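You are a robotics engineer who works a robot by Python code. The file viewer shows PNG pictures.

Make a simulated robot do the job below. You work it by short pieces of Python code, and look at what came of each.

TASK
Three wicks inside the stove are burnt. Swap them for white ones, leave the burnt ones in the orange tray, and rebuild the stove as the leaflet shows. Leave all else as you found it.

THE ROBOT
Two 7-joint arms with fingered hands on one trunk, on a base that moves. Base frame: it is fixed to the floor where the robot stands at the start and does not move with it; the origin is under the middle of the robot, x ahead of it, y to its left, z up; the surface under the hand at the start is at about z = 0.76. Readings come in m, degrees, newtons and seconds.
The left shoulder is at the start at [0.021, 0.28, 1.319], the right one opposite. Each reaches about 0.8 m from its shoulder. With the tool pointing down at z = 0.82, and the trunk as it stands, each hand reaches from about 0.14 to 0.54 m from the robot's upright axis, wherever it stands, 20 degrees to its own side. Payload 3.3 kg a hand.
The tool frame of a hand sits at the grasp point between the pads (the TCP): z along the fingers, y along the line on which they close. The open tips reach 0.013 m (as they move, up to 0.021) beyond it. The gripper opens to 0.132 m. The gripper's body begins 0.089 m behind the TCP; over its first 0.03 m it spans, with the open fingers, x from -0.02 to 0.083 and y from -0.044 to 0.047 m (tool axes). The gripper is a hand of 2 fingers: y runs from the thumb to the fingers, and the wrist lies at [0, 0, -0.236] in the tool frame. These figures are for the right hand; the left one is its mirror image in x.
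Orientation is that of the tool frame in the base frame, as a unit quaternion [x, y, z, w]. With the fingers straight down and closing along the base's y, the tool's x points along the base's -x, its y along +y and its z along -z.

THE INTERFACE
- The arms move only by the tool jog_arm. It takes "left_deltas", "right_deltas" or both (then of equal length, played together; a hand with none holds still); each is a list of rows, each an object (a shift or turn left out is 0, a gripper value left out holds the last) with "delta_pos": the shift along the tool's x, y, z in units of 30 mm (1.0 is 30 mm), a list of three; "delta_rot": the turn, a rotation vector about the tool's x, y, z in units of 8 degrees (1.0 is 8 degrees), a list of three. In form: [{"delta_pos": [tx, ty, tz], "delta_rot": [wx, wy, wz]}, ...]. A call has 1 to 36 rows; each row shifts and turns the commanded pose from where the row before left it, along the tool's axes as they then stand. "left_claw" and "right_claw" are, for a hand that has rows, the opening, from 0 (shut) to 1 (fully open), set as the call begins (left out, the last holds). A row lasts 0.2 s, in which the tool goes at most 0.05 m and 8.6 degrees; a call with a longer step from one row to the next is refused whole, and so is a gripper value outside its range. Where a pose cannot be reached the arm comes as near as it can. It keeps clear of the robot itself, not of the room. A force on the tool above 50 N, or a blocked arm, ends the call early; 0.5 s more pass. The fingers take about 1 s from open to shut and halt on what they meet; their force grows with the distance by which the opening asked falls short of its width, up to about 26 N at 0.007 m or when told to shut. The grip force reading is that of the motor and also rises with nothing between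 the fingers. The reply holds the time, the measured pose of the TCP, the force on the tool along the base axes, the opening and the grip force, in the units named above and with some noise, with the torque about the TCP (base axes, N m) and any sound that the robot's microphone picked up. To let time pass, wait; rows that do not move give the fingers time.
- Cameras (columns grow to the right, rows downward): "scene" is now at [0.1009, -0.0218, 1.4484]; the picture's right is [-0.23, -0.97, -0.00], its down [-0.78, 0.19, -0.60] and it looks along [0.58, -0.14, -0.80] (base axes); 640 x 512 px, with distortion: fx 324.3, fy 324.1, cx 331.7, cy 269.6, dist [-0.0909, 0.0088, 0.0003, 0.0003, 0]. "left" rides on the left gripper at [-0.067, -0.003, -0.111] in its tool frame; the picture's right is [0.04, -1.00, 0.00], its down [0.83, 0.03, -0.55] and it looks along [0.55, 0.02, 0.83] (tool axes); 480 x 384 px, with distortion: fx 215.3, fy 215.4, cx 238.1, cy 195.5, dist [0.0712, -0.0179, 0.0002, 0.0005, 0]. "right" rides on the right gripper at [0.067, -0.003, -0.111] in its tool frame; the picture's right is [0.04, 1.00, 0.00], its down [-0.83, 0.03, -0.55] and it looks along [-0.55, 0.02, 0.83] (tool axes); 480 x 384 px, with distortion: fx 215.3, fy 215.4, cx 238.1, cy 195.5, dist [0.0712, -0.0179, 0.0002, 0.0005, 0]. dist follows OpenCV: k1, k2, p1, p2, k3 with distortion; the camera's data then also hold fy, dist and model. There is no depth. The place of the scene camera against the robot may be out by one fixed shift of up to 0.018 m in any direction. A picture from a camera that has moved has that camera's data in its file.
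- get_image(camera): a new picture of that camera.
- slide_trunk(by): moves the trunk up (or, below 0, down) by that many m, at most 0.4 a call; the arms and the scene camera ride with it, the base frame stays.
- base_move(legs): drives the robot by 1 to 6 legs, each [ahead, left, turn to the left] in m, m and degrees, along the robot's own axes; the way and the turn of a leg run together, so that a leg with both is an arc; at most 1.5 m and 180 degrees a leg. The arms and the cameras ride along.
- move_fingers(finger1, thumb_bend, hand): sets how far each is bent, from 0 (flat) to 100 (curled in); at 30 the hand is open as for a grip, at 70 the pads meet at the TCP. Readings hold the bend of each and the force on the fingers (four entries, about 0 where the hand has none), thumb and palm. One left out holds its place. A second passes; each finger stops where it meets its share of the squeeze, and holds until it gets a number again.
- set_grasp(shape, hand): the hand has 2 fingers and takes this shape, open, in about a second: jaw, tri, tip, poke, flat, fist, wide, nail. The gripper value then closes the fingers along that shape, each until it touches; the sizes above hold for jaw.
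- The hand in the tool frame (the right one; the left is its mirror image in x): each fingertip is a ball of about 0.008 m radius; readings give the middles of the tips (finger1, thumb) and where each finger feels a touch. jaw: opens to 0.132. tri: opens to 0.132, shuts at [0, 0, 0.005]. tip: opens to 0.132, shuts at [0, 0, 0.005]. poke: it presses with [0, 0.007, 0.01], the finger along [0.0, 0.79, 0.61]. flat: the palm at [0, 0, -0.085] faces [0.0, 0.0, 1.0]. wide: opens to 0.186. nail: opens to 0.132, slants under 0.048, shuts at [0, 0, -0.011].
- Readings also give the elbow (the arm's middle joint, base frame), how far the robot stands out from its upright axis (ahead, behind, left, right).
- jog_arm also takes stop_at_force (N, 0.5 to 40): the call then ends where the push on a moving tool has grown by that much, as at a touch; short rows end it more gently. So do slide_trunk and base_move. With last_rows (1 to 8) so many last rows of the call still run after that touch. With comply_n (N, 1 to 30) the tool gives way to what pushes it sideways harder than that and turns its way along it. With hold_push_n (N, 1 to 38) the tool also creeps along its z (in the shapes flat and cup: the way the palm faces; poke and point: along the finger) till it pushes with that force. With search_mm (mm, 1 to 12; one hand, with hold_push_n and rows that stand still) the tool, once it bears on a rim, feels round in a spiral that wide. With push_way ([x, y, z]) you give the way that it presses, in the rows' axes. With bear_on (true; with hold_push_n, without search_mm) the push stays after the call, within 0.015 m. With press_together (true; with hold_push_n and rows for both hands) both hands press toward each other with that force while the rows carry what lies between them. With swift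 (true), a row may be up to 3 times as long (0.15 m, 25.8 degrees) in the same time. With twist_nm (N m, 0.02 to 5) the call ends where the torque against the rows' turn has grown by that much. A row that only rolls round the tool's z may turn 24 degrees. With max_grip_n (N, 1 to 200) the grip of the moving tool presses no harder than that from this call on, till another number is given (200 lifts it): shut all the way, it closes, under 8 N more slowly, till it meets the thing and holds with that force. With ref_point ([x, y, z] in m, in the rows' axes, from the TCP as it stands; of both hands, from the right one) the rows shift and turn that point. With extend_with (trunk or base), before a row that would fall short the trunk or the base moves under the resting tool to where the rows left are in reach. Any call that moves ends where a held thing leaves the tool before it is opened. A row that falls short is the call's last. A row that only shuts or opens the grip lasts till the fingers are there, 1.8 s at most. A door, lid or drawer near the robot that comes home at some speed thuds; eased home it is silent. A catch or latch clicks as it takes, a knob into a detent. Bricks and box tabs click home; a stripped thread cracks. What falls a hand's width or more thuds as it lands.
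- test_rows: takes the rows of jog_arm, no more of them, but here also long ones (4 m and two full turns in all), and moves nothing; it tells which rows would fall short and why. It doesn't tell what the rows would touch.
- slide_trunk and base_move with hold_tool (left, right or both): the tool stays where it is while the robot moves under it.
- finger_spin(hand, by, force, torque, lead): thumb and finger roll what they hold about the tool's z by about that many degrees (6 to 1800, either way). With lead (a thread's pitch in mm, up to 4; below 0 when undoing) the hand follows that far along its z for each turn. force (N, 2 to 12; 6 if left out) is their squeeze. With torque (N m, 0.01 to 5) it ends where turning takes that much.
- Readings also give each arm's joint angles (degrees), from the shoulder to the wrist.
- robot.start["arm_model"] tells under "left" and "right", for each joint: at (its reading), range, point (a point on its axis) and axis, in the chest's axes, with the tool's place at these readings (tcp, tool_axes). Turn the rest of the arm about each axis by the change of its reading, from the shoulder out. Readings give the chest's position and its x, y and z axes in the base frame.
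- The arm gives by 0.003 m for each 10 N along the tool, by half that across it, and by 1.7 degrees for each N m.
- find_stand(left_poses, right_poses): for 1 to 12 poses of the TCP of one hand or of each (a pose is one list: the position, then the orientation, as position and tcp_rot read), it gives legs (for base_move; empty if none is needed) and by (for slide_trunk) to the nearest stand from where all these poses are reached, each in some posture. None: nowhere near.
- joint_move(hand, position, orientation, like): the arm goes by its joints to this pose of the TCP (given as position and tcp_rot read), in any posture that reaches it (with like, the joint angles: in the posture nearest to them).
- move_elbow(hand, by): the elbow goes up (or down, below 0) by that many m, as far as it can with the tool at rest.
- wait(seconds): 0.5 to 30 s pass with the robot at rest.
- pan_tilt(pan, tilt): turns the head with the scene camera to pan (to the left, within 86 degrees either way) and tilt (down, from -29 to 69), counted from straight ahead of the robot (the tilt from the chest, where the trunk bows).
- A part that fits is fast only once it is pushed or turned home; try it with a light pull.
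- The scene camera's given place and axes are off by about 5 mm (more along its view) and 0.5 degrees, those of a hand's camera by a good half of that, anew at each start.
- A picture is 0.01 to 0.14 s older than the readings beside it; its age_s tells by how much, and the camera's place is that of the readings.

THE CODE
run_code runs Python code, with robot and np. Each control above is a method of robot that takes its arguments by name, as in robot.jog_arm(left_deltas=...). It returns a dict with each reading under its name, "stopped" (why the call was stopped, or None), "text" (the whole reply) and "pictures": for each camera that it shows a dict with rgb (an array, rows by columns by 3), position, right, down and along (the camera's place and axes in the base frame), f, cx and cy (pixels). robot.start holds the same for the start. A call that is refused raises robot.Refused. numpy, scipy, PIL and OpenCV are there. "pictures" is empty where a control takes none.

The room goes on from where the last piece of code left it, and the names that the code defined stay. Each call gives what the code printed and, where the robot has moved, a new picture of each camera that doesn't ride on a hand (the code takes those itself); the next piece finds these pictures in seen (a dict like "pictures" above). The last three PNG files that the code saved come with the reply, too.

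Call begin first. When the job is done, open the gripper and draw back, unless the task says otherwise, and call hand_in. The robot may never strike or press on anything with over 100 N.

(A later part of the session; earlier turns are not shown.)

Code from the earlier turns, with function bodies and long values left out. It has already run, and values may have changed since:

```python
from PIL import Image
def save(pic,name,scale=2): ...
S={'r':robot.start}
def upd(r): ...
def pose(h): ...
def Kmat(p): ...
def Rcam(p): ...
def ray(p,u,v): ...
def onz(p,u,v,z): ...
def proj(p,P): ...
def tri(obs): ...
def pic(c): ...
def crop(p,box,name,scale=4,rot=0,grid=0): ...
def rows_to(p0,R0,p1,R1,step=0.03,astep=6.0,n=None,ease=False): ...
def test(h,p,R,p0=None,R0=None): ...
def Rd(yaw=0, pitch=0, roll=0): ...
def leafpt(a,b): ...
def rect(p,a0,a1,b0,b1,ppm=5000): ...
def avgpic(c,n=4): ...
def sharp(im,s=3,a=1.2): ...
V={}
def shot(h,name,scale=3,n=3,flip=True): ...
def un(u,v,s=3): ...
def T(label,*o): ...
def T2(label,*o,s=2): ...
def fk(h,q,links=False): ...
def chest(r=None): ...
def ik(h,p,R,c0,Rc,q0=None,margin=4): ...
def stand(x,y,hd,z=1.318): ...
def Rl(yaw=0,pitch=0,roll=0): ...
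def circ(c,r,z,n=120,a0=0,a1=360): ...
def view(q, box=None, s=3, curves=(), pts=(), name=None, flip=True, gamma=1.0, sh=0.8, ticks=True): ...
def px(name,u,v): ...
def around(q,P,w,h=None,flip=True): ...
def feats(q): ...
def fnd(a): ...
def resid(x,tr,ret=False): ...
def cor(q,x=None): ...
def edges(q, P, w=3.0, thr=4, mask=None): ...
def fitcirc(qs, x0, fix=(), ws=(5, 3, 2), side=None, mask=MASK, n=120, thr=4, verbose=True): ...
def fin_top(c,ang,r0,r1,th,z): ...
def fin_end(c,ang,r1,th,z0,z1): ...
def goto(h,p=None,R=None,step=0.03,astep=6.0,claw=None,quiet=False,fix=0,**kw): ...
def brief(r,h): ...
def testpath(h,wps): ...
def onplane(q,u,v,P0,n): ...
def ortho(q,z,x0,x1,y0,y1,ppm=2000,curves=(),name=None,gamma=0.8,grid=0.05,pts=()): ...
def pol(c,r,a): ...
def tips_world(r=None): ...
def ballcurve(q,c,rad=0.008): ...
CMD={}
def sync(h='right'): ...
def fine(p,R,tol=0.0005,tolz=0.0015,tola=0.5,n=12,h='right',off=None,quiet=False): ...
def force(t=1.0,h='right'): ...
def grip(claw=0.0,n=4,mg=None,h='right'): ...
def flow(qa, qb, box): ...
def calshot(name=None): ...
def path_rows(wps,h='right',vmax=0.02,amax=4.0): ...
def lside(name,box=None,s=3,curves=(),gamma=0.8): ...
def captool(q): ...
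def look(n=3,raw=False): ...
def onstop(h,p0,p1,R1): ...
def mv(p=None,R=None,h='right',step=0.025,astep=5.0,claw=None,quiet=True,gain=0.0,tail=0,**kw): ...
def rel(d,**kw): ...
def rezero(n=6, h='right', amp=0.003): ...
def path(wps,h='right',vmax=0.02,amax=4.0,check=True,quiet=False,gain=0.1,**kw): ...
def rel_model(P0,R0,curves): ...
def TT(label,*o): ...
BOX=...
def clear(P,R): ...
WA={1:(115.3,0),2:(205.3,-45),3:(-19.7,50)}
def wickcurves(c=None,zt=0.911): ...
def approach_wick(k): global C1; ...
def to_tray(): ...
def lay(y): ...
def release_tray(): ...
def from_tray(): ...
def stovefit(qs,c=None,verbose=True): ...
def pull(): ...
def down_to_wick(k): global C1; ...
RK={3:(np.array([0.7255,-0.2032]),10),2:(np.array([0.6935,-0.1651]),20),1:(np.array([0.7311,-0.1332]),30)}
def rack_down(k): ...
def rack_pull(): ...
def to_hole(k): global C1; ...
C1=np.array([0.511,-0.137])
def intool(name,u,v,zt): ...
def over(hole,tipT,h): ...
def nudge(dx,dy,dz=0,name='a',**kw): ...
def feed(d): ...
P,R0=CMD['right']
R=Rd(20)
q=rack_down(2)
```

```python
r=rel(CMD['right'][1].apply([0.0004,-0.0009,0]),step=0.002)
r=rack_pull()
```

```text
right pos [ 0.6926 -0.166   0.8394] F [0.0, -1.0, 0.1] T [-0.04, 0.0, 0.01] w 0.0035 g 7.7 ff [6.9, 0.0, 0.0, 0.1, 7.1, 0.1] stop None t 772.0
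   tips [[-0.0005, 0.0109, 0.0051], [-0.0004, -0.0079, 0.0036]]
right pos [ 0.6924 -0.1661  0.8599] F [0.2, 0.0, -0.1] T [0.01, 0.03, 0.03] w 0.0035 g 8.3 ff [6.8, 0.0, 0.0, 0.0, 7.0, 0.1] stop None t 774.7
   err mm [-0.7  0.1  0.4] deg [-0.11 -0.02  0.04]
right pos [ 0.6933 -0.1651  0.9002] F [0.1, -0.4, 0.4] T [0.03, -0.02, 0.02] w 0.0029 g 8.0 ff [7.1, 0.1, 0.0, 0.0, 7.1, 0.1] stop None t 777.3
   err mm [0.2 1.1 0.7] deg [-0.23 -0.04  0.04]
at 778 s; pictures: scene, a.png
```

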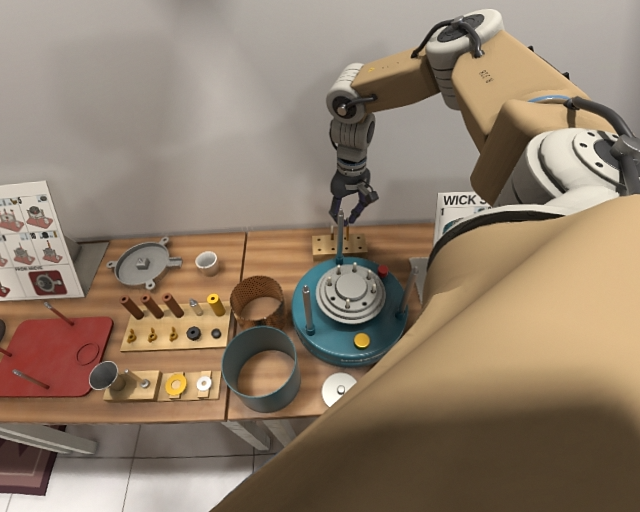

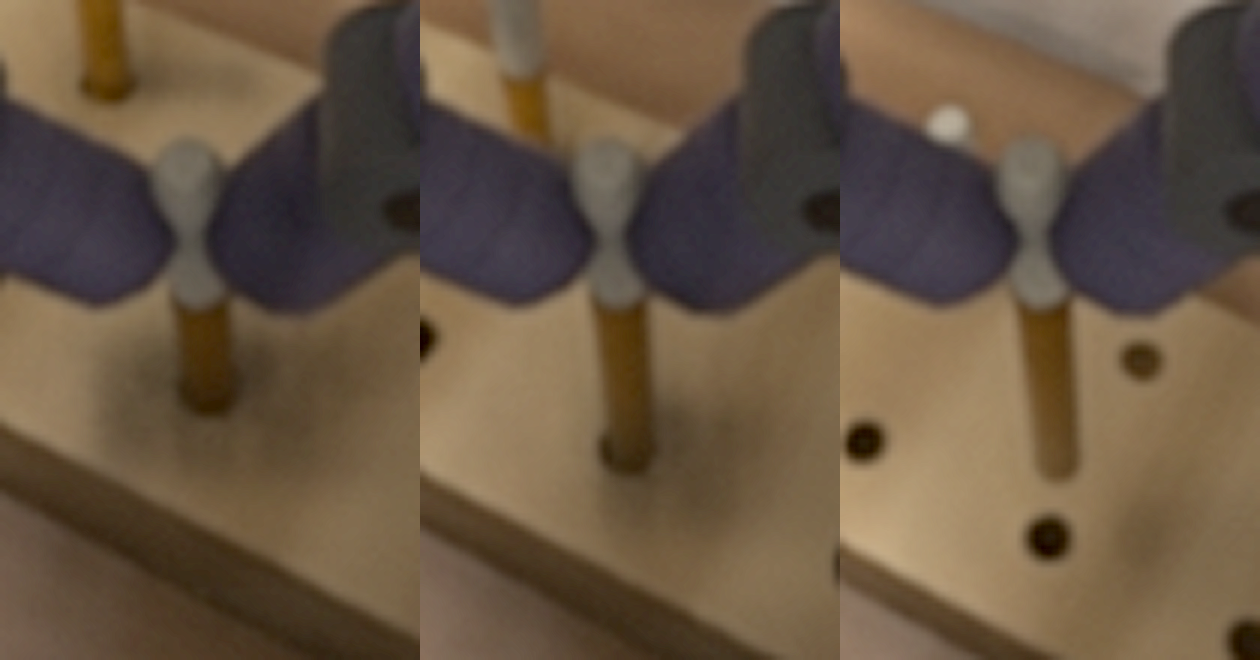

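```python
P,R0=CMD['right']
for k in (1,2):
    a,yaw=WA[k]; Wp=pol(C1,0.046,a); R=Rd(yaw)
    for z in (1.02,1.0):
        print(k,z,Wp,clear([*Wp,0.985],R),clear([*Wp,0.911],R))
        testpath('right',[([0.70,-0.195,z],R0),([0.58,-0.18,z],R0),([*Wp,z],R),([*Wp,0.911],R)])
```

```text
1 1.02 [ 0.4913 -0.0957] {'B': (107, 'fing'), 'L': (17, 'fing'), 'R': (72, 'fing')} {'B': (91, 'wrist'), 'L': (10, 'body'), 'R': (72, 'fing')}
every row is in reach
right fingertips at the last pose, as now bent (base frame): [[0.49, -0.087, 0.906], [0.49, -0.105, 0.907]]
1 1.0 [ 0.4913 -0.0957] {'B': (107, 'fing'), 'L': (17, 'fing'), 'R': (72, 'fing')} {'B': (91, 'wrist'), 'L': (10, 'body'), 'R': (72, 'fing')}
every row is in reach
right fingertips at the last pose, as now bent (base frame): [[0.49, -0.087, 0.906], [0.49, -0.105, 0.907]]
2 1.02 [ 0.4694 -0.1569] {'B': (89, 'fing'), 'L': (70, 'fing'), 'R': (26, 'fing')} {'B': (89, 'fing'), 'L': (45, 'cam'), 'R': (16, 'body')}
right hand would fall short: row 9, 10 (row 9: joint 3, 4 at its end (1 is at the shoulder); short by 0.015 m and 8.0 degrees; another posture of the arm reaches the last pose; with extend_with the robot looks for a place from which the rows are in reach)
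right fingertips at the last pose, as now bent (base frame): [[0.475, -0.151, 0.906], [0.463, -0.164, 0.907]]
2 1.0 [ 0.4694 -0.1569] {'B': (89, 'fing'), 'L': (70, 'fing'), 'R': (26, 'fing')} {'B': (89, 'fing'), 'L': (45, 'cam'), 'R': (16, 'body')}
right hand would fall short: row 9 (row 9: joint 3, 4 at its end (1 is at the shoulder); short by 0.008 m and 4.0 degrees; another posture of the arm reaches the last pose; with extend_with the robot looks for a place from which the rows are in reach)
right fingertips at the last pose, as now bent (base frame): [[0.475, -0.151, 0.906], [0.463, -0.164, 0.907]]
at 778 s; pictures: scene
```

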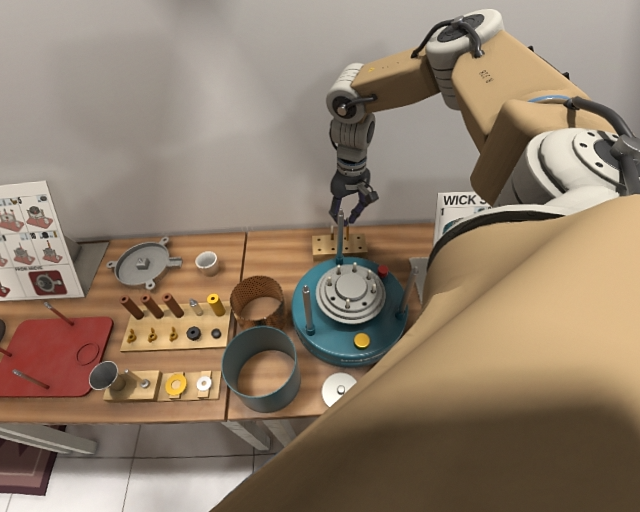

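```python
def to_hole(k,z=1.02):
    global C1
    a,yaw=WA[k]; R=Rd(yaw); P,R0=CMD['right']
    Wp=pol(C1,0.046,a)
    r=path([([P[0],P[1],0.99],R0),([0.70,-0.195,z],R0),([0.58,-0.185,z],R0),([*Wp,z],R)],vmax=0.02,amax=4,gain=0)
    if r['bad']: return r
    return at_hole(k)
def at_hole(k):
    global C1
    a,yaw=WA[k]; R=Rd(yaw)
    q=look(); C1=fitcirc([q],(*C1,0.8706,0.0741),fix=(2,3),side=('near',120),mask=None,ws=(8,4,2.5,1.5),thr=8)[:2]
    Wp=pol(C1,0.046,a)
    r=mv([*Wp,0.985],R,step=0.008,quiet=False,stop_at_force=3)
    q=look(); fitcirc([q],(*C1,0.8706,0.0741),fix=(3,),side=('near',120),mask=None,ws=(4,2.5,1.5),thr=8); C1=stovefit([q]); Wp=pol(C1,0.046,a)
    view(q,(200,165,280,275),10,wickcurves(),name='a',gamma=0.7); V['h']=q
    return r
print(C1)
r=to_hole(1); print(C1)
```

```text
[ 0.511  -0.1373]
right pos [ 0.4911 -0.0958  1.0186] F [-0.1, 0.5, 0.0] T [-0.02, 0.02, 0.0] w 0.0029 g 8.2 ff [6.8, 0.0, 0.1, 0.0, 7.0, 0.1] stop None t 783.3
   err mm [-0.2 -0.1 -1.4] deg [0.11 0.23 0.11]
circle [ 0.5108 -0.137   0.8706  0.0741] n 114 med 0.25
right pos [ 0.4893 -0.0956  0.9844] F [0.6, 0.5, 0.5] T [-0.03, 0.0, 0.0] w 0.0029 g 8.1 ff [6.8, 0.0, 0.1, 0.0, 7.0, 0.1] stop None t 785.7
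   err mm [-1.9 -0.2 -0.6] deg [0.   0.23 0.11]
circle [ 0.5116 -0.1369  0.8708  0.0741] n 107 med 0.14
circle [ 0.5116 -0.137   0.8706  0.0741] n 106 med 0.14
[ 0.5116 -0.137 ]
at 786 s; pictures: scene, a.png
```

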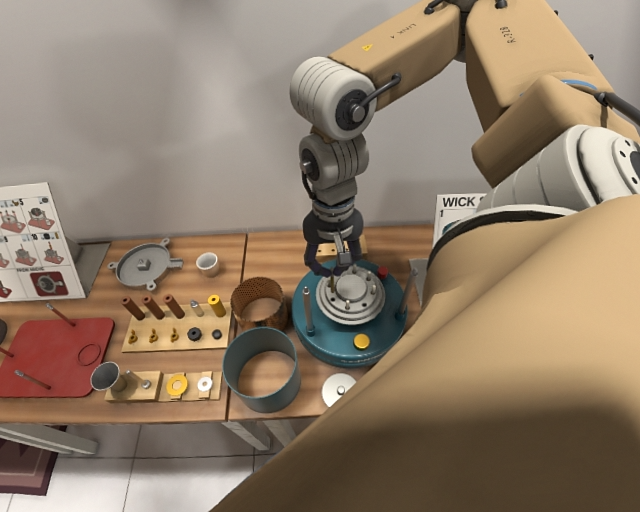

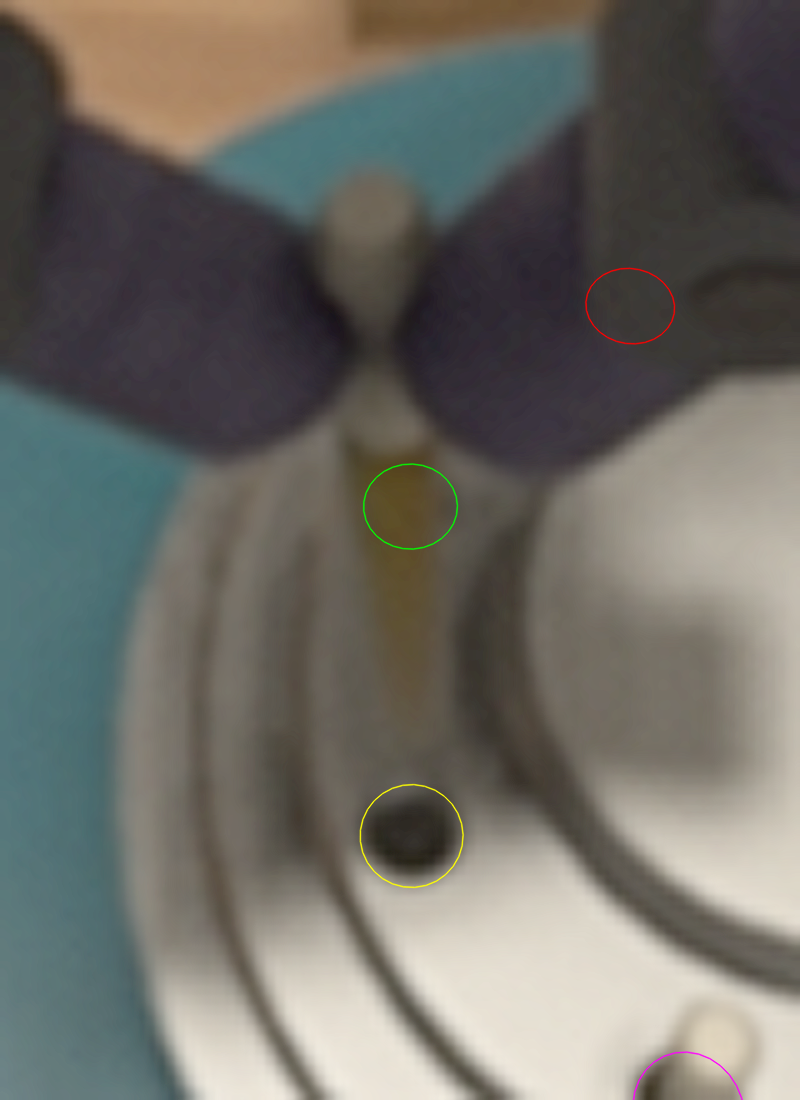

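```python
tipT=intool('a',412,722,0.072); hole=onz(*px('a',410,834),0.886); print(tipT,hole,pol(C1,0.046,115.3))
r=mv(over(hole,tipT,0.003),None,step=0.003,stop_at_force=1.5,quiet=False)
q=look(); im=view(q,(215,205,265,265),16,name='a',gamma=0.7)
def enh(im,name):
    a=im.astype(float); lo,hi=np.percentile(a,1),np.percentile(a,70); a=np.clip((a-lo)/(hi-lo),0,1)*255
    g=a.mean(2,keepdims=True); a=np.clip(g+(a-g)*1.8,0,255); Image.fromarray(a.astype(np.uint8)).save(name+'.png')
enh(im,'b')
```

```text
[-0.0018 -0.      0.072 ] [ 0.492  -0.0953  0.886 ] [ 0.4919 -0.0954]
right pos [ 0.4907 -0.0945  0.9623] F [0.3, -0.5, -0.8] T [0.0, 0.03, 0.03] w 0.0028 g 7.6 ff [6.8, 0.1, 0.0, 0.0, 7.0, 0.0] stop None t 788.3
   err mm [ 0.6  0.7 -0.7] deg [0.11 0.23 0.11]
at 789 s; pictures: scene, a.png, b.png
```

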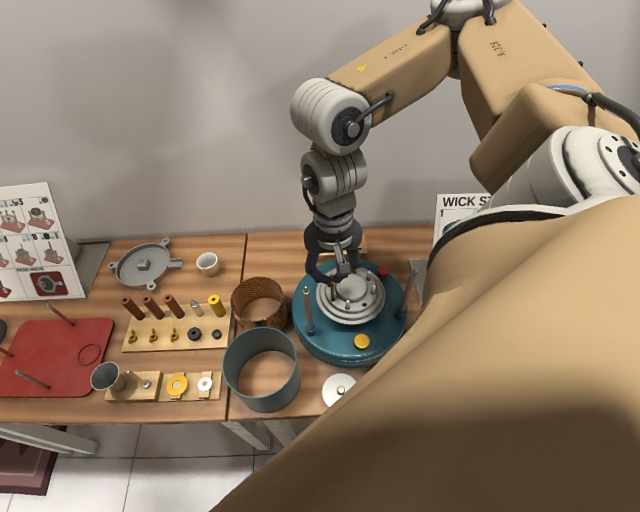

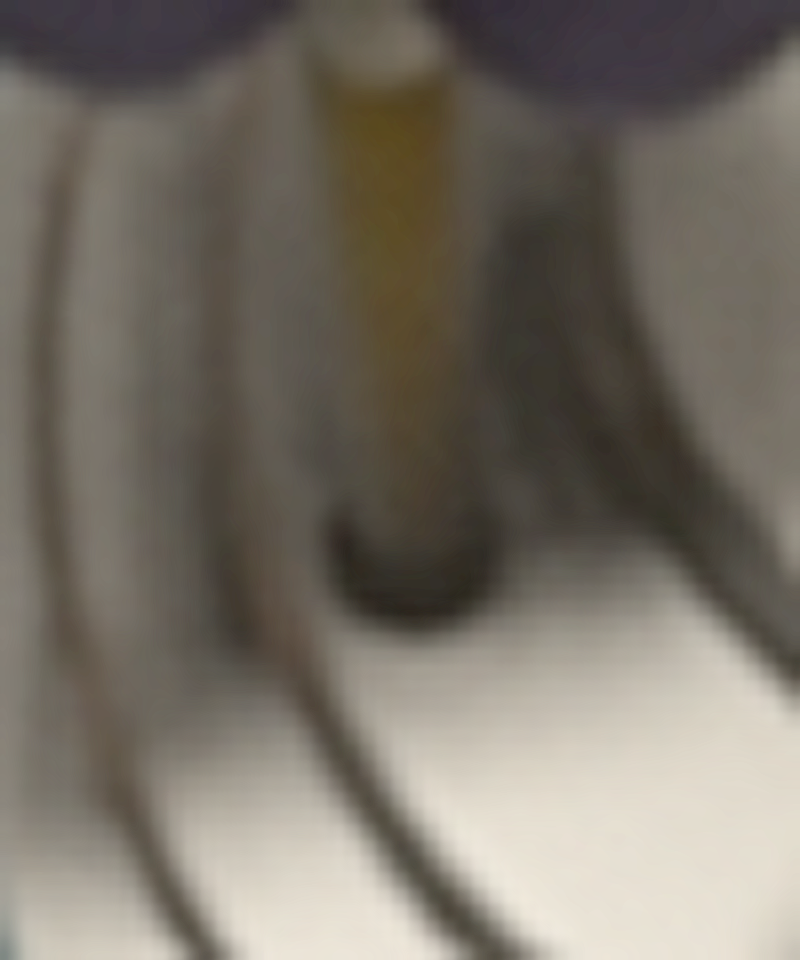

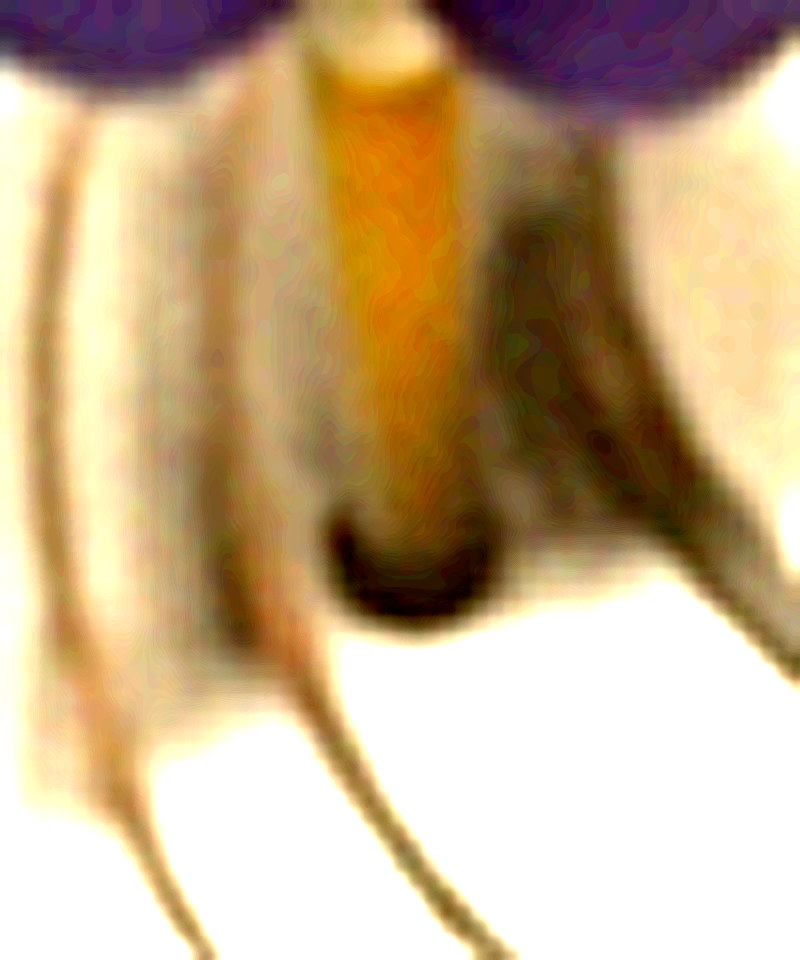

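```python
q=nudge(0.5,0.2,1.0)
enh(view(q,(215,205,265,265),16,gamma=0.7),'b')
r=rel([0,0,-0.012],step=0.001,stop_at_force=1.5,quiet=False)
q=look(); view(q,(200,165,280,275),10,name='a',gamma=0.7)
```

```text
z 0.962 0.0028 8.3
right pos [ 0.4887 -0.0947  0.9509] F [-0.2, 0.0, -0.4] T [0.02, 0.0, 0.0] w 0.0028 g 8.2 ff [6.8, 0.0, 0.0, 0.0, 7.0, 0.0] stop None t 792.6
   err mm [-0.9  0.3  0.9] deg [0.11 0.23 0.11]
at 793 s; pictures: scene, b.png, a.png
```

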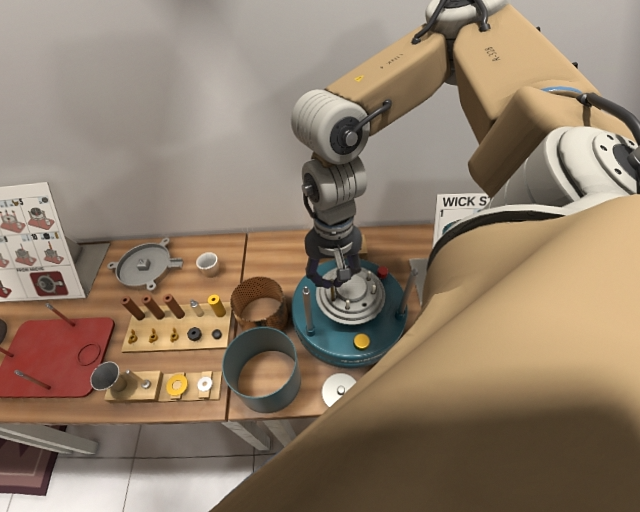

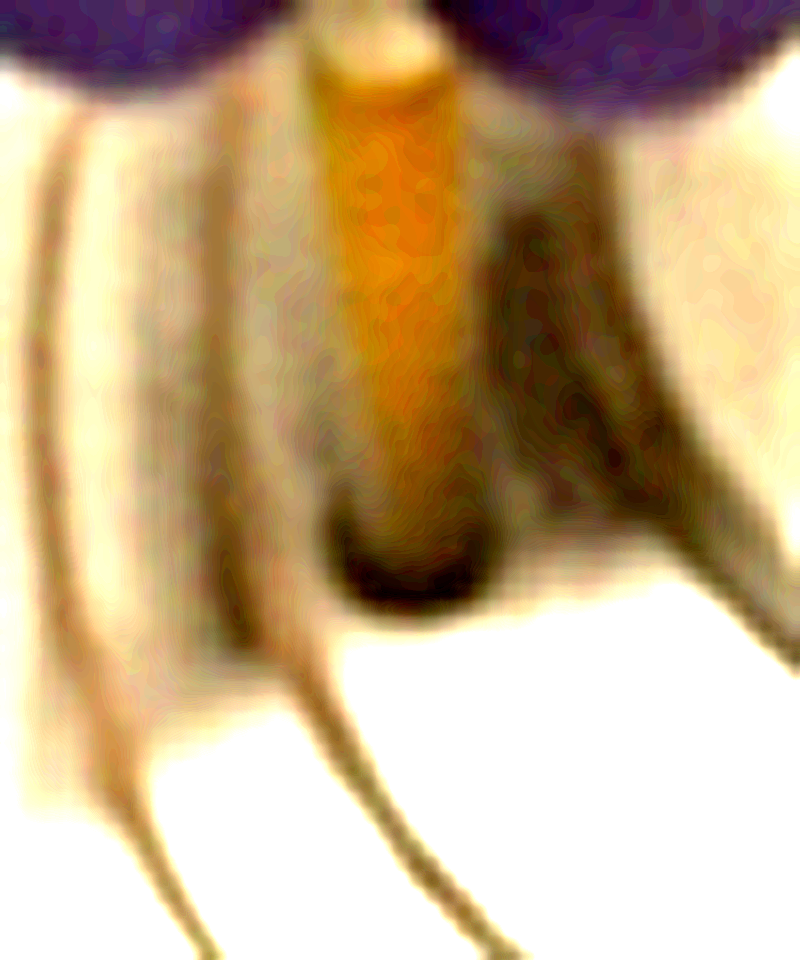

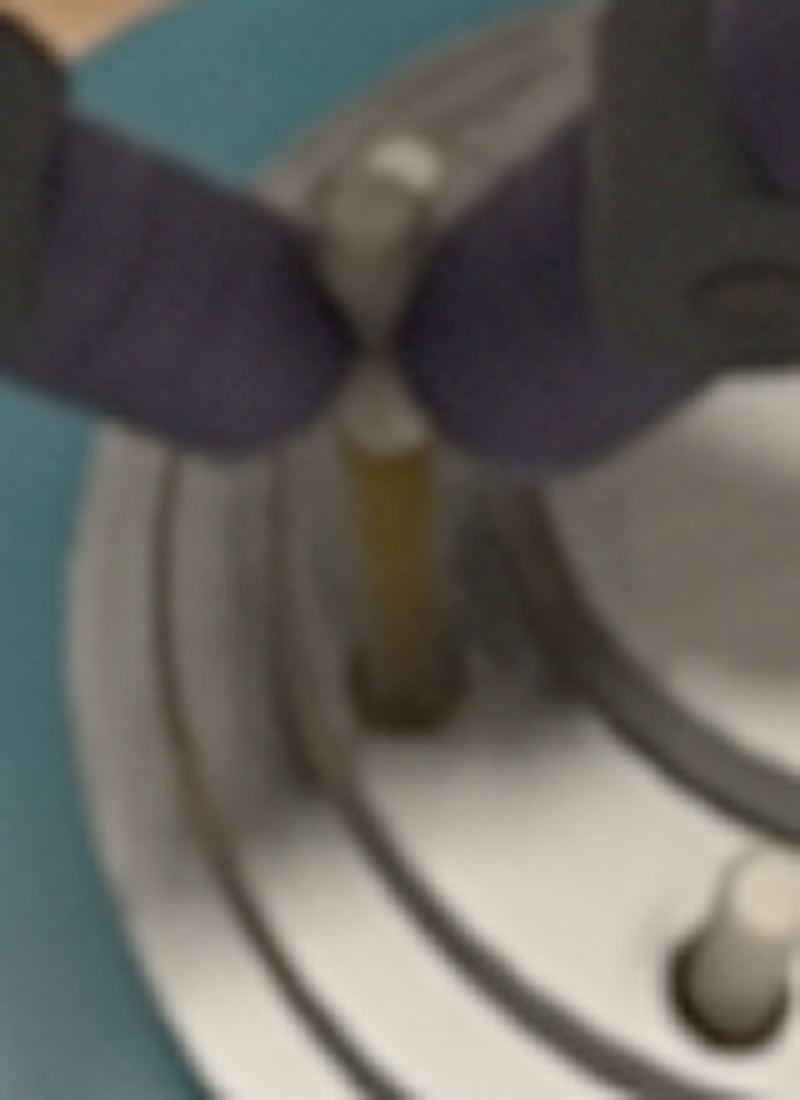

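```python
topT=intool('a',372,207,-0.008); holeT=intool('a',408,680,CMD['right'][0][2]-0.886); print(topT,holeT)
d=(holeT-topT)[:2]*0.8; print(d)
r=feed(np.clip(d,-0.002,0.002))
```

```text
[-0.0017  0.0021 -0.008 ] [-0.0025  0.0003  0.064 ]
[-0.0006 -0.0015]
right pos [ 0.4906 -0.0952  0.9343] F [-0.3, 0.5, -0.7] T [0.02, -0.01, 0.02] w 0.0028 g 7.5 ff [6.8, 0.0, 0.0, 0.1, 7.0, 0.1] stop None t 795.8
   err mm [ 0.4  1.3 -0.7] deg [0.11 0.23 0.11]
right pos [ 0.4897 -0.0961  0.9245] F [-0.5, -0.7, -0.3] T [0.02, 0.0, 0.03] w 0.0035 g 8.1 ff [7.5, 0.0, 0.0, 0.0, 7.7, 0.0] stop stopped in row 9 (right hand): the force on the tool changed by as much as was asked; the commanded pose now lies on the row's line, as far along as the tool got t 798.1
   >> stopped in row 9 (right hand): the force on the tool changed by as much as was asked; the commanded pose now lies on the row's line, as far along as the tool got
   err mm [-0.5  0.4 13. ] deg [0.11 0.23 0.11]
at 799 s; pictures: scene, a.png
```

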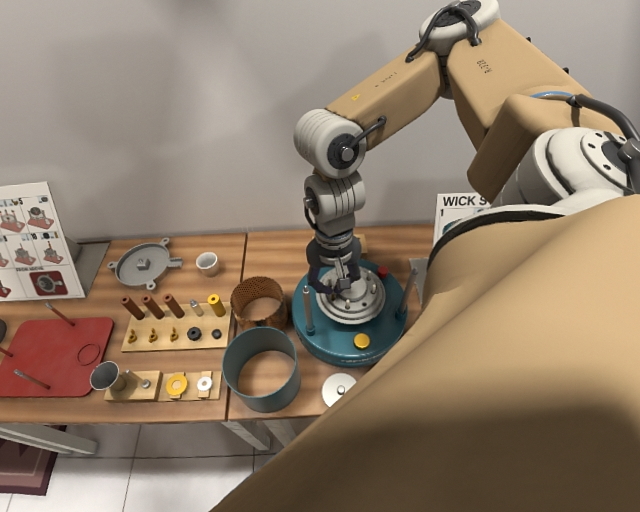

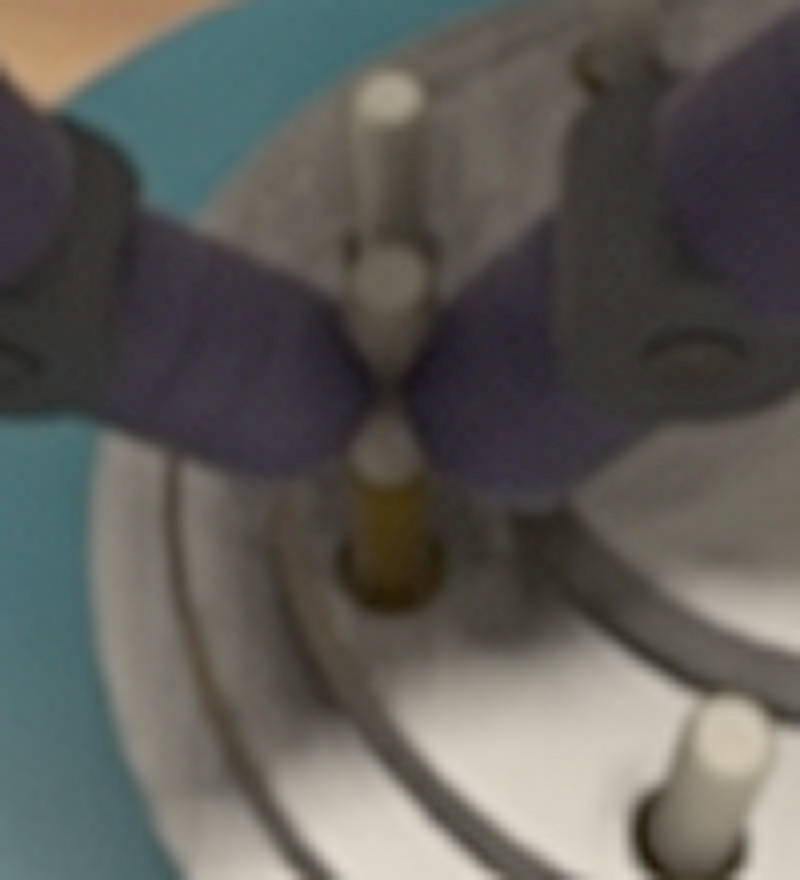

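```python
print(force(1.0))
P=CMD['right'][0]
r=mv([P[0],P[1],0.9125],None,step=0.001,stop_at_force=2.5,quiet=False)
print(force(1.0))
q=look(); view(q,(190,150,290,260),8,name='a',gamma=0.7)
```

```text
(array([ 0.1, -0.6,  0.6]), array([-0.01,  0.01,  0.01]))
right pos [ 0.4892 -0.0962  0.9219] F [-2.4, -0.4, -1.1] T [0.01, -0.02, 0.02] w 0.0035 g 8.2 ff [7.1, 0.0, 0.0, 0.1, 7.1, 0.0] stop stopped in row 4 (right hand): the force on the tool changed by as much as was asked; the commanded pose now lies on the row's line, as far along as the tool got t 801.0
   >> stopped in row 4 (right hand): the force on the tool changed by as much as was asked; the commanded pose now lies on the row's line, as far along as the tool got
   err mm [-1.   0.3  9.4] deg [0.   0.23 0.11]
(array([-1.6, -0.3, -0.6]), array([-0.02,  0.05,  0.02]))
at 803 s; pictures: scene, a.png
```

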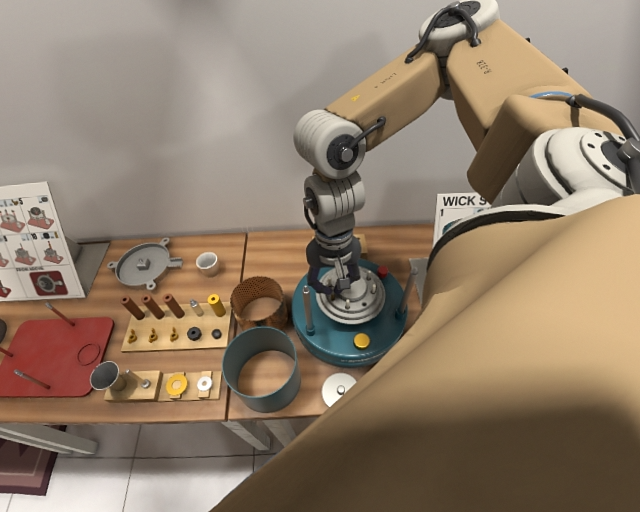

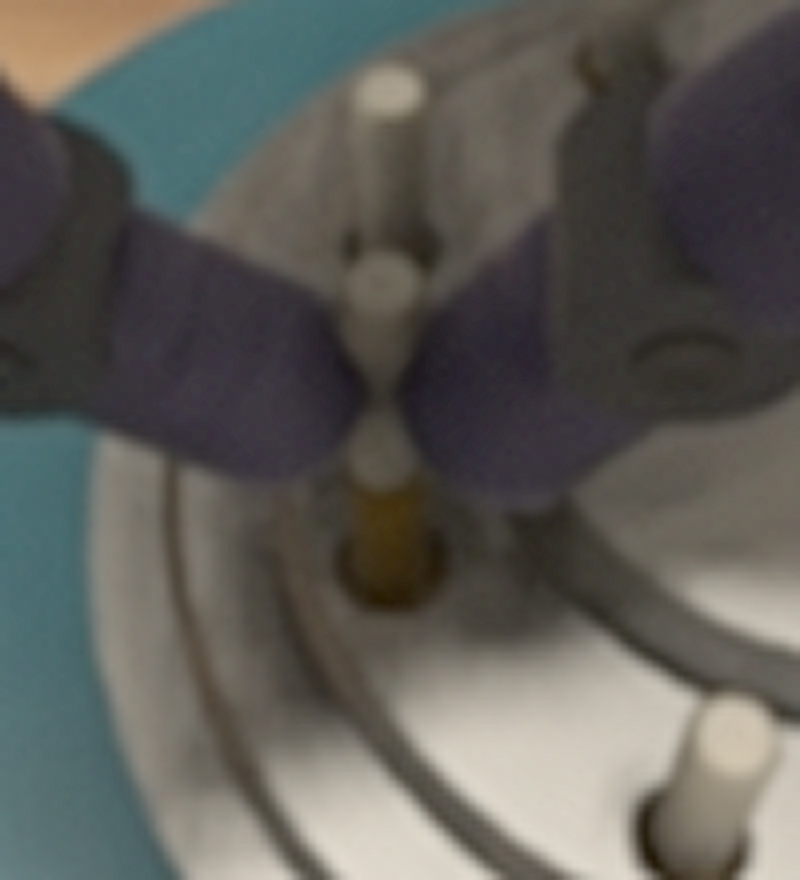

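```python
r=rel([-0.0012,0,0],step=0.001); print(force(0.6))
P=CMD['right'][0]
r=mv([P[0],P[1],0.9125],None,step=0.001,stop_at_force=2.5,quiet=False)
print(force(0.6))
q=look(); view(q,(190,150,290,260),8,name='b',gamma=0.7)
r=grip(0.13,4)
r=rel([0,0,0.03],step=0.005,quiet=False,stop_at_force=4)
q=look(); tops=[circ(pol(C1,0.046,25.3+45*k),0.0035,0.911,30) for k in range(8)]
view(q,(170,150,370,330),5,tops,name='a',gamma=0.7)
```

```text
(array([-0.4, -0.7, -1.3]), array([-0.01, -0.01, -0.02]))
right pos [ 0.488  -0.0965  0.9138] F [-0.5, -0.1, -0.3] T [0.0, 0.01, -0.01] w 0.0033 g 7.7 ff [6.8, 0.0, 0.1, 0.0, 7.0, 0.1] stop None t 806.3
   err mm [-1.  -0.   1.3] deg [0.11 0.11 0.11]
(array([ 0.1, -0.2,  0.5]), array([0.02, 0.03, 0.02]))
right pos [ 0.488  -0.0965  0.9138] F [0.5, 0.1, 0.9] T [-0.02, -0.02, -0.01] w 0.0174 g 0.1 ff [0.1, 0.0, 0.0, 0.0, 0.1, 0.1] stop None t 809.0
   tips [[-0.0003, 0.0174, 0.005], [-0.0002, -0.017, 0.0051]]
right pos [ 0.4891 -0.0959  0.9429] F [-0.2, -0.9, 0.1] T [0.01, -0.01, -0.03] w 0.0174 g 0.1 ff [0.0, 0.0, 0.0, 0.1, 0.0, 0.0] stop None t 810.9
   err mm [0.1 0.6 0.4] deg [0.11 0.23 0.11]
at 811 s; pictures: scene, b.png, a.png
```

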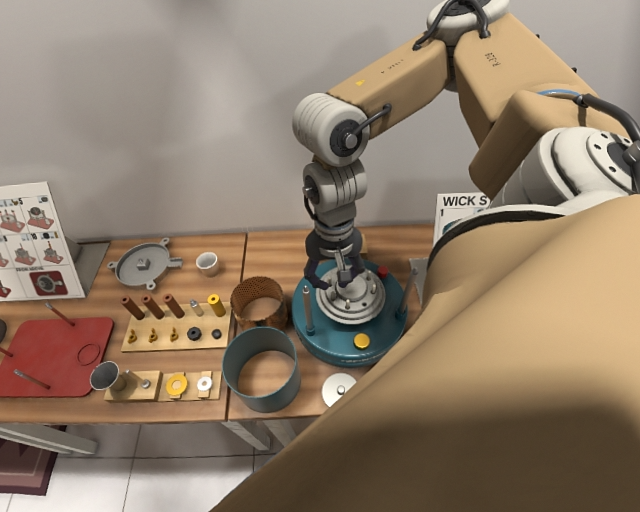

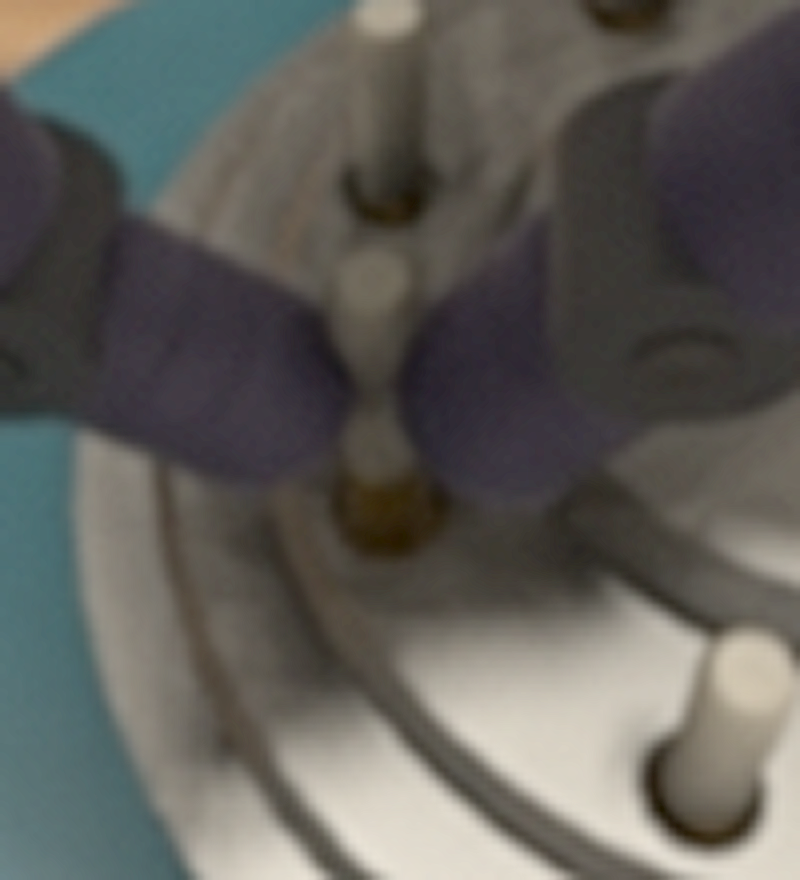

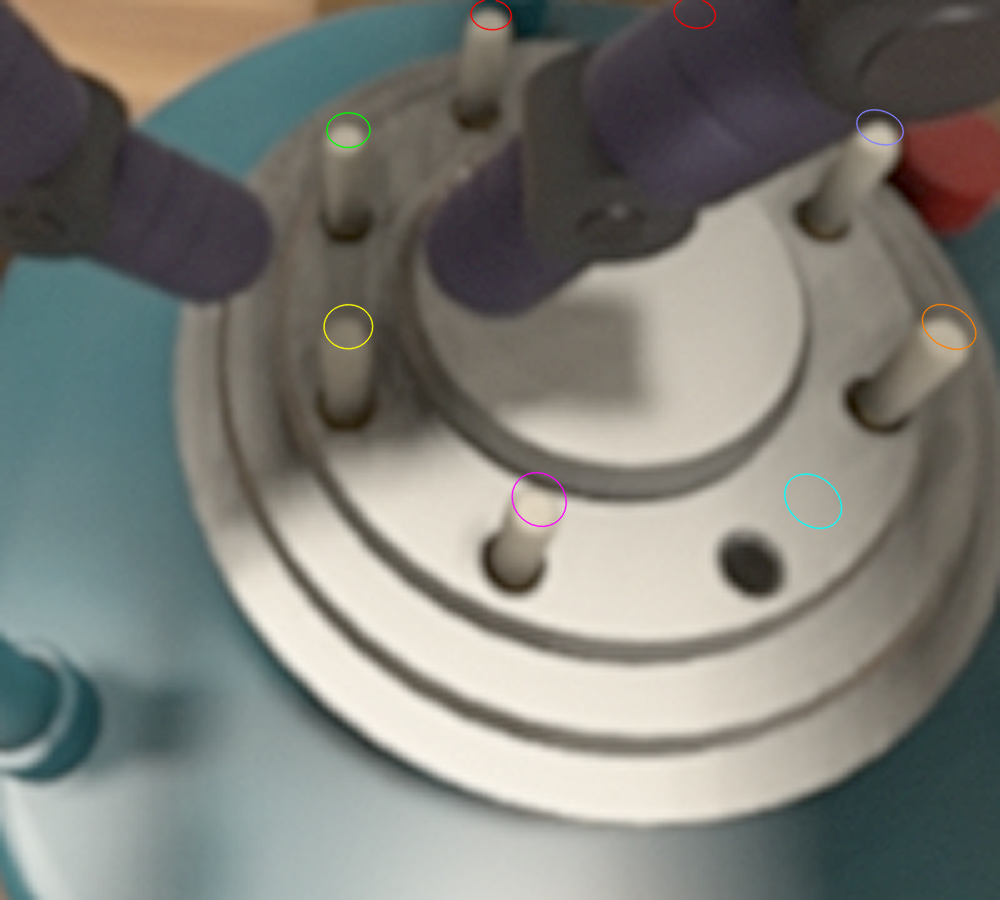

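```python
P,R0=CMD['right']
R=Rd(30)
r=path([([P[0],P[1],1.02],R0),([0.58,-0.185,1.02],Rd(20)),([0.70,-0.195,1.02],Rd(25)),([*RK[1][0],0.93],R)],vmax=0.02,amax=4,gain=0)
q=look(); view(q,(170,130,310,290),6,[circ(RK[1][0],0.0035,0.8475,30),circ(RK[1][0],0.0045,0.7995,30)],name='a',gamma=0.7)
print(S['r']['right_joint angles'], S['r']['chest position'], clear(*CMD['right']))
testpath('right',[([*RK[1][0],0.8395],R)])
```

```text
right pos [ 0.7319 -0.1317  0.9313] F [0.0, -0.7, -1.3] T [0.01, 0.0, 0.01] w 0.0174 g 0.0 ff [0.1, 0.1, 0.1, 0.1, 0.0, 0.1] stop None t 817.3
   err mm [0.8 1.5 1.3] deg [-0.39  0.13  0.02]
[95.6, 48.5, -128.9, 55.1, -62.3, 22.1, 23.8] [0.06, -0.0237, 1.3089] {'B': (36, 'cam'), 'L': (225, 'cam'), 'R': (196, 'cam')}
every row is in reach
right fingertips at the last pose, as now bent (base frame): [[0.722, -0.119, 0.835], [0.739, -0.148, 0.835]]
at 818 s; pictures: scene, a.png
```

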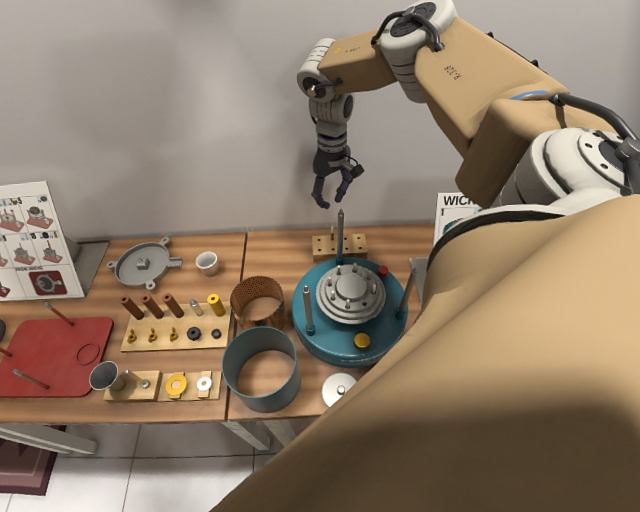

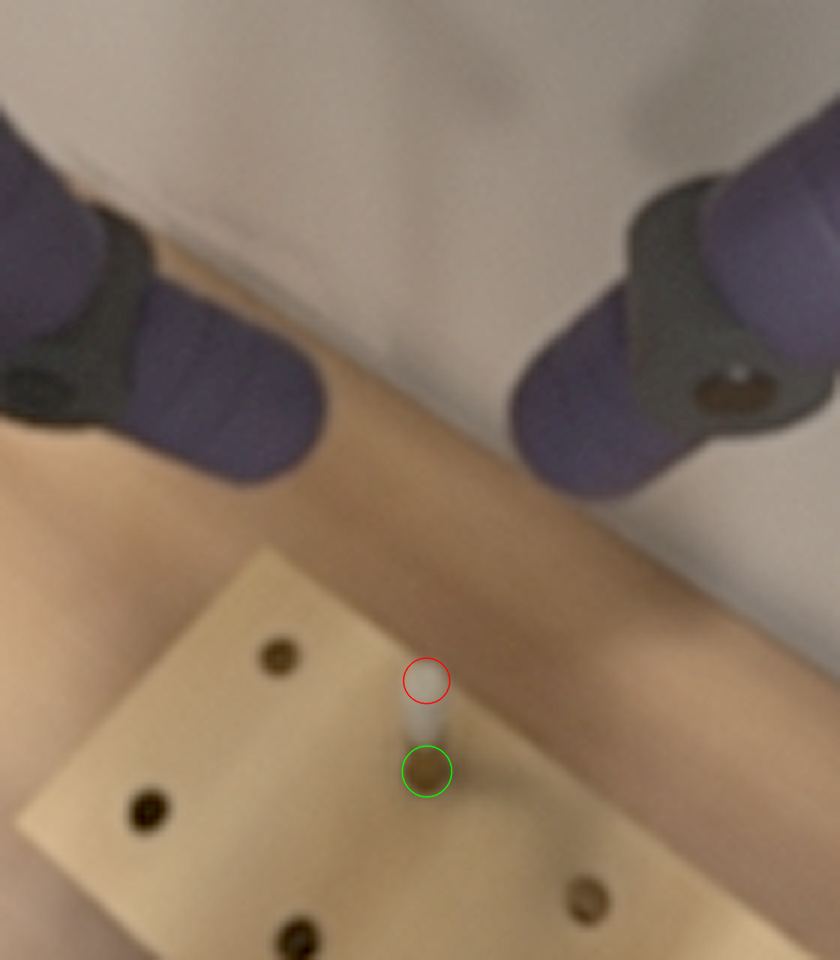

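```python
q=rack_down(1); print(S['r']['right_joint angles'], S['r']['chest position'])
```

```text
right pos [ 0.7308 -0.1336  0.8416] F [0.9, 0.0, 0.7] T [0.02, 0.03, -0.03] w 0.0231 g 0.0 ff [0.0, 0.1, 0.0, 0.0, 0.1, 0.0] stop None t 821.4
   err mm [ 0.  -0.2  2.1] deg [-0.31  0.27  0.13]
[78.1, 40.5, -128.6, 38.2, -50.1, 27.6, 24.2] [0.0599, -0.0236, 1.3089]
at 822 s; pictures: scene, a.png
```

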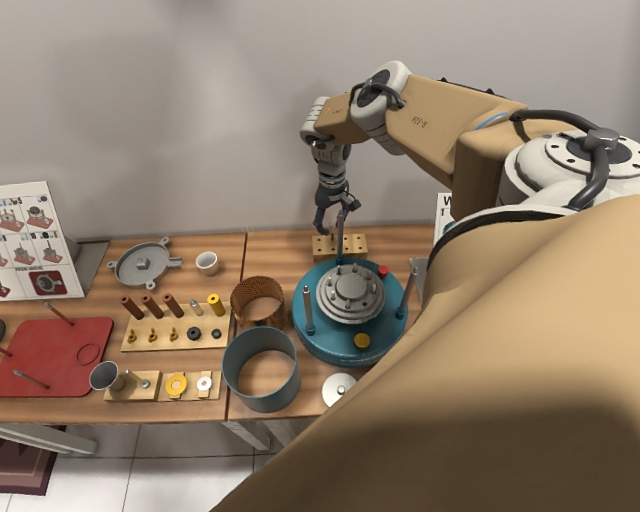

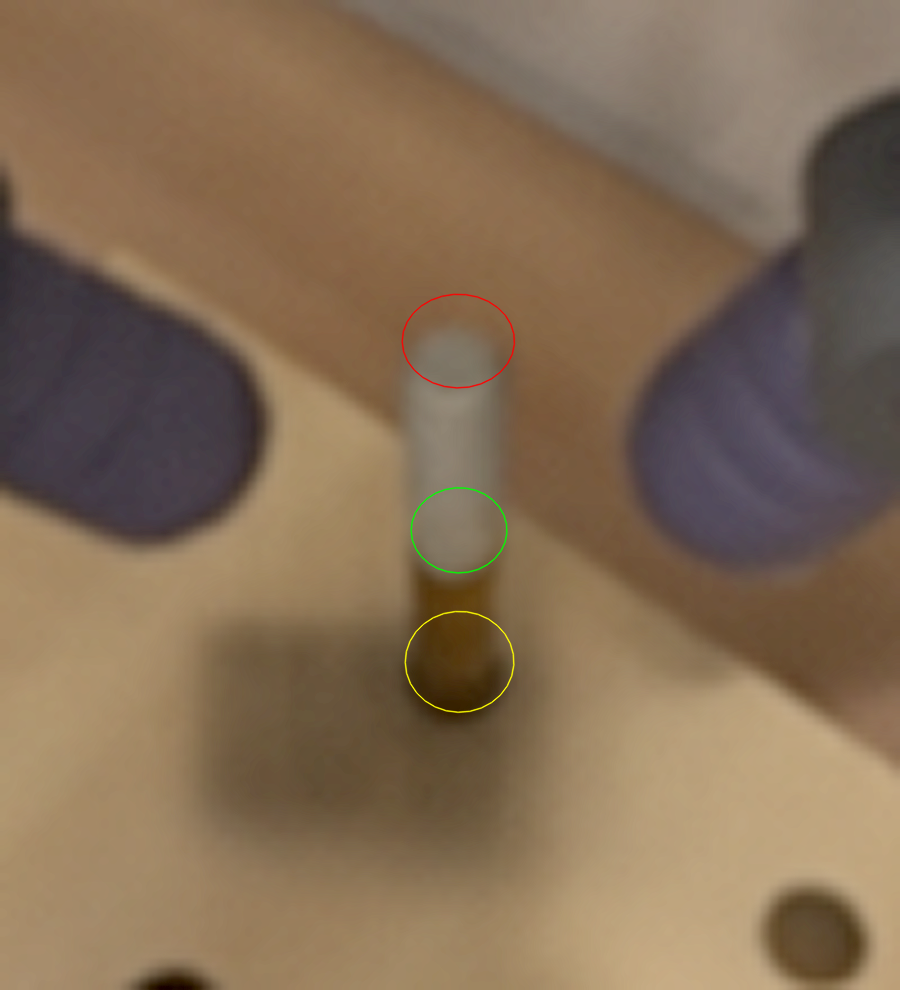

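```python
r=rel(CMD['right'][1].apply([0.0002,-0.0002,0.0008]),step=0.002)
r=rack_pull()
```

```text
right pos [ 0.7313 -0.1327  0.84  ] F [0.1, 0.3, -0.7] T [0.0, 0.04, -0.01] w 0.0021 g 8.2 ff [7.1, 0.0, 0.0, 0.0, 7.0, 0.1] stop None t 824.2
   tips [[0.0004, 0.0087, 0.0045], [0.0006, -0.0096, 0.0054]]
right pos [ 0.7323 -0.1338  0.861 ] F [-0.3, -0.2, 0.2] T [-0.01, -0.01, -0.04] w 0.0021 g 7.7 ff [7.1, 0.0, 0.1, 0.1, 6.9, 0.0] stop None t 826.5
   err mm [ 1.6 -0.1  2.3] deg [-0.28  0.16  0.13]
right pos [ 0.7309 -0.1337  0.9002] F [0.2, 0.2, -0.8] T [0.0, -0.01, 0.02] w 0.0023 g 8.1 ff [7.2, 0.0, 0.0, 0.0, 6.9, 0.0] stop None t 829.3
   err mm [ 0.2 -0.   1.5] deg [-0.28  0.16  0.13]
at 830 s; pictures: scene, a.png
```

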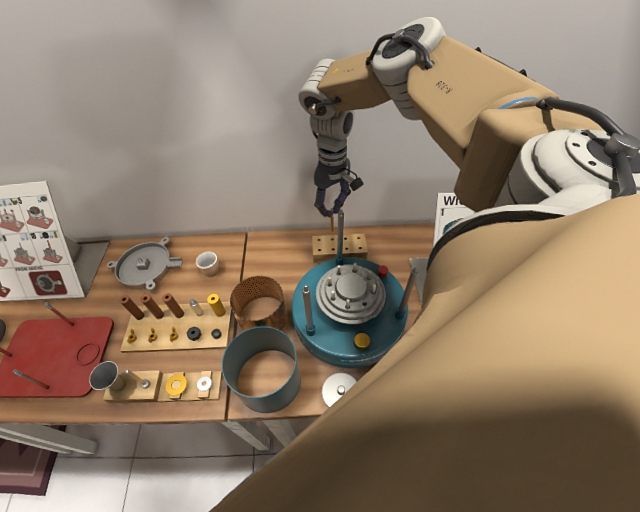

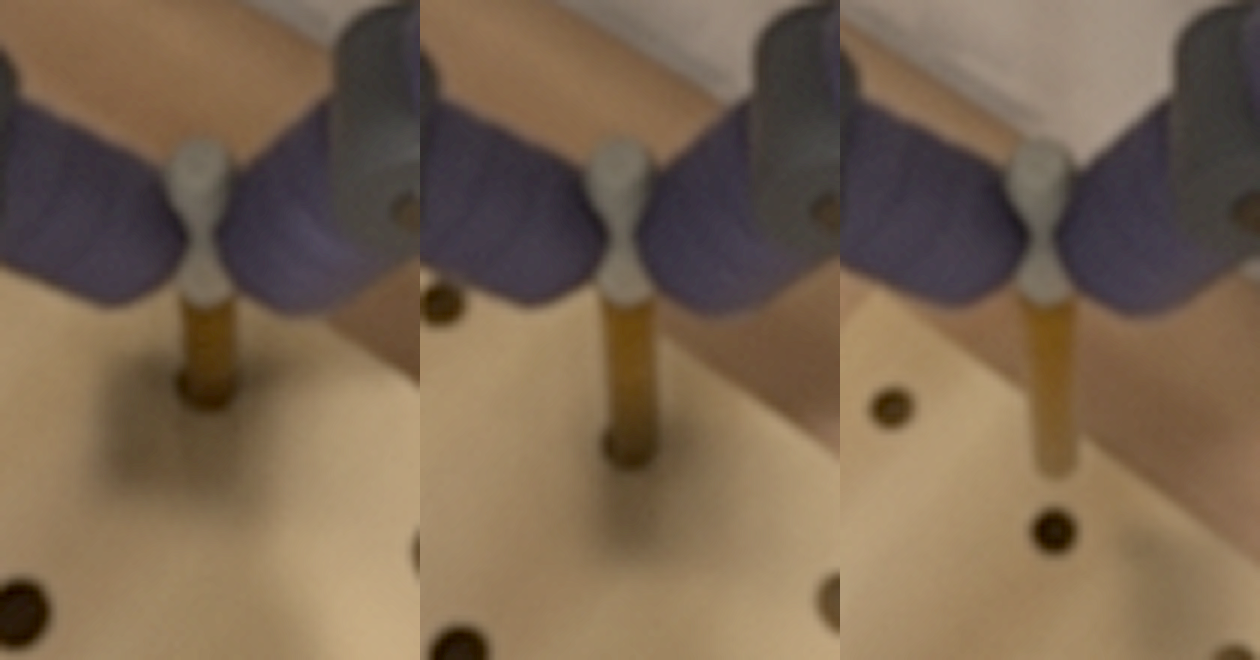

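```python
P,R0=CMD['right']
r=path([([P[0],P[1],0.97],R0),([0.70,-0.195,1.02],Rd(25)),([0.60,-0.19,1.02],Rd(10))],vmax=0.02,amax=4,gain=0)
keep=CMD['right']
r=upd(robot.slide_trunk(by=0.07,hold_tool='both')); print(r['stopped'],r['chest position']); sync(); sync('left'); print(CMD['right'][0]-keep[0])
Wp=pol(C1,0.046,205.3); R=Rd(-45)
testpath('right',[([0.54,-0.165,1.02],Rd(-15)),([*Wp,1.02],R),([*Wp,0.911],R)])
```

```text
right pos [ 0.5995 -0.1892  1.0225] F [-0.5, -0.2, -0.3] T [0.02, 0.02, 0.0] w 0.0023 g 8.5 ff [6.8, 0.0, 0.0, 0.0, 6.8, 0.0] stop None t 833.5
   err mm [-0.5  0.8  2.5] deg [-0.23 -0.02 -0.02]
None [0.059, -0.0244, 1.3799]
[0.0003 0.002  0.001 ]
every row is in reach
right fingertips at the last pose, as now bent (base frame): [[0.476, -0.151, 0.908], [0.464, -0.163, 0.908]]
at 835 s; pictures: scene
```

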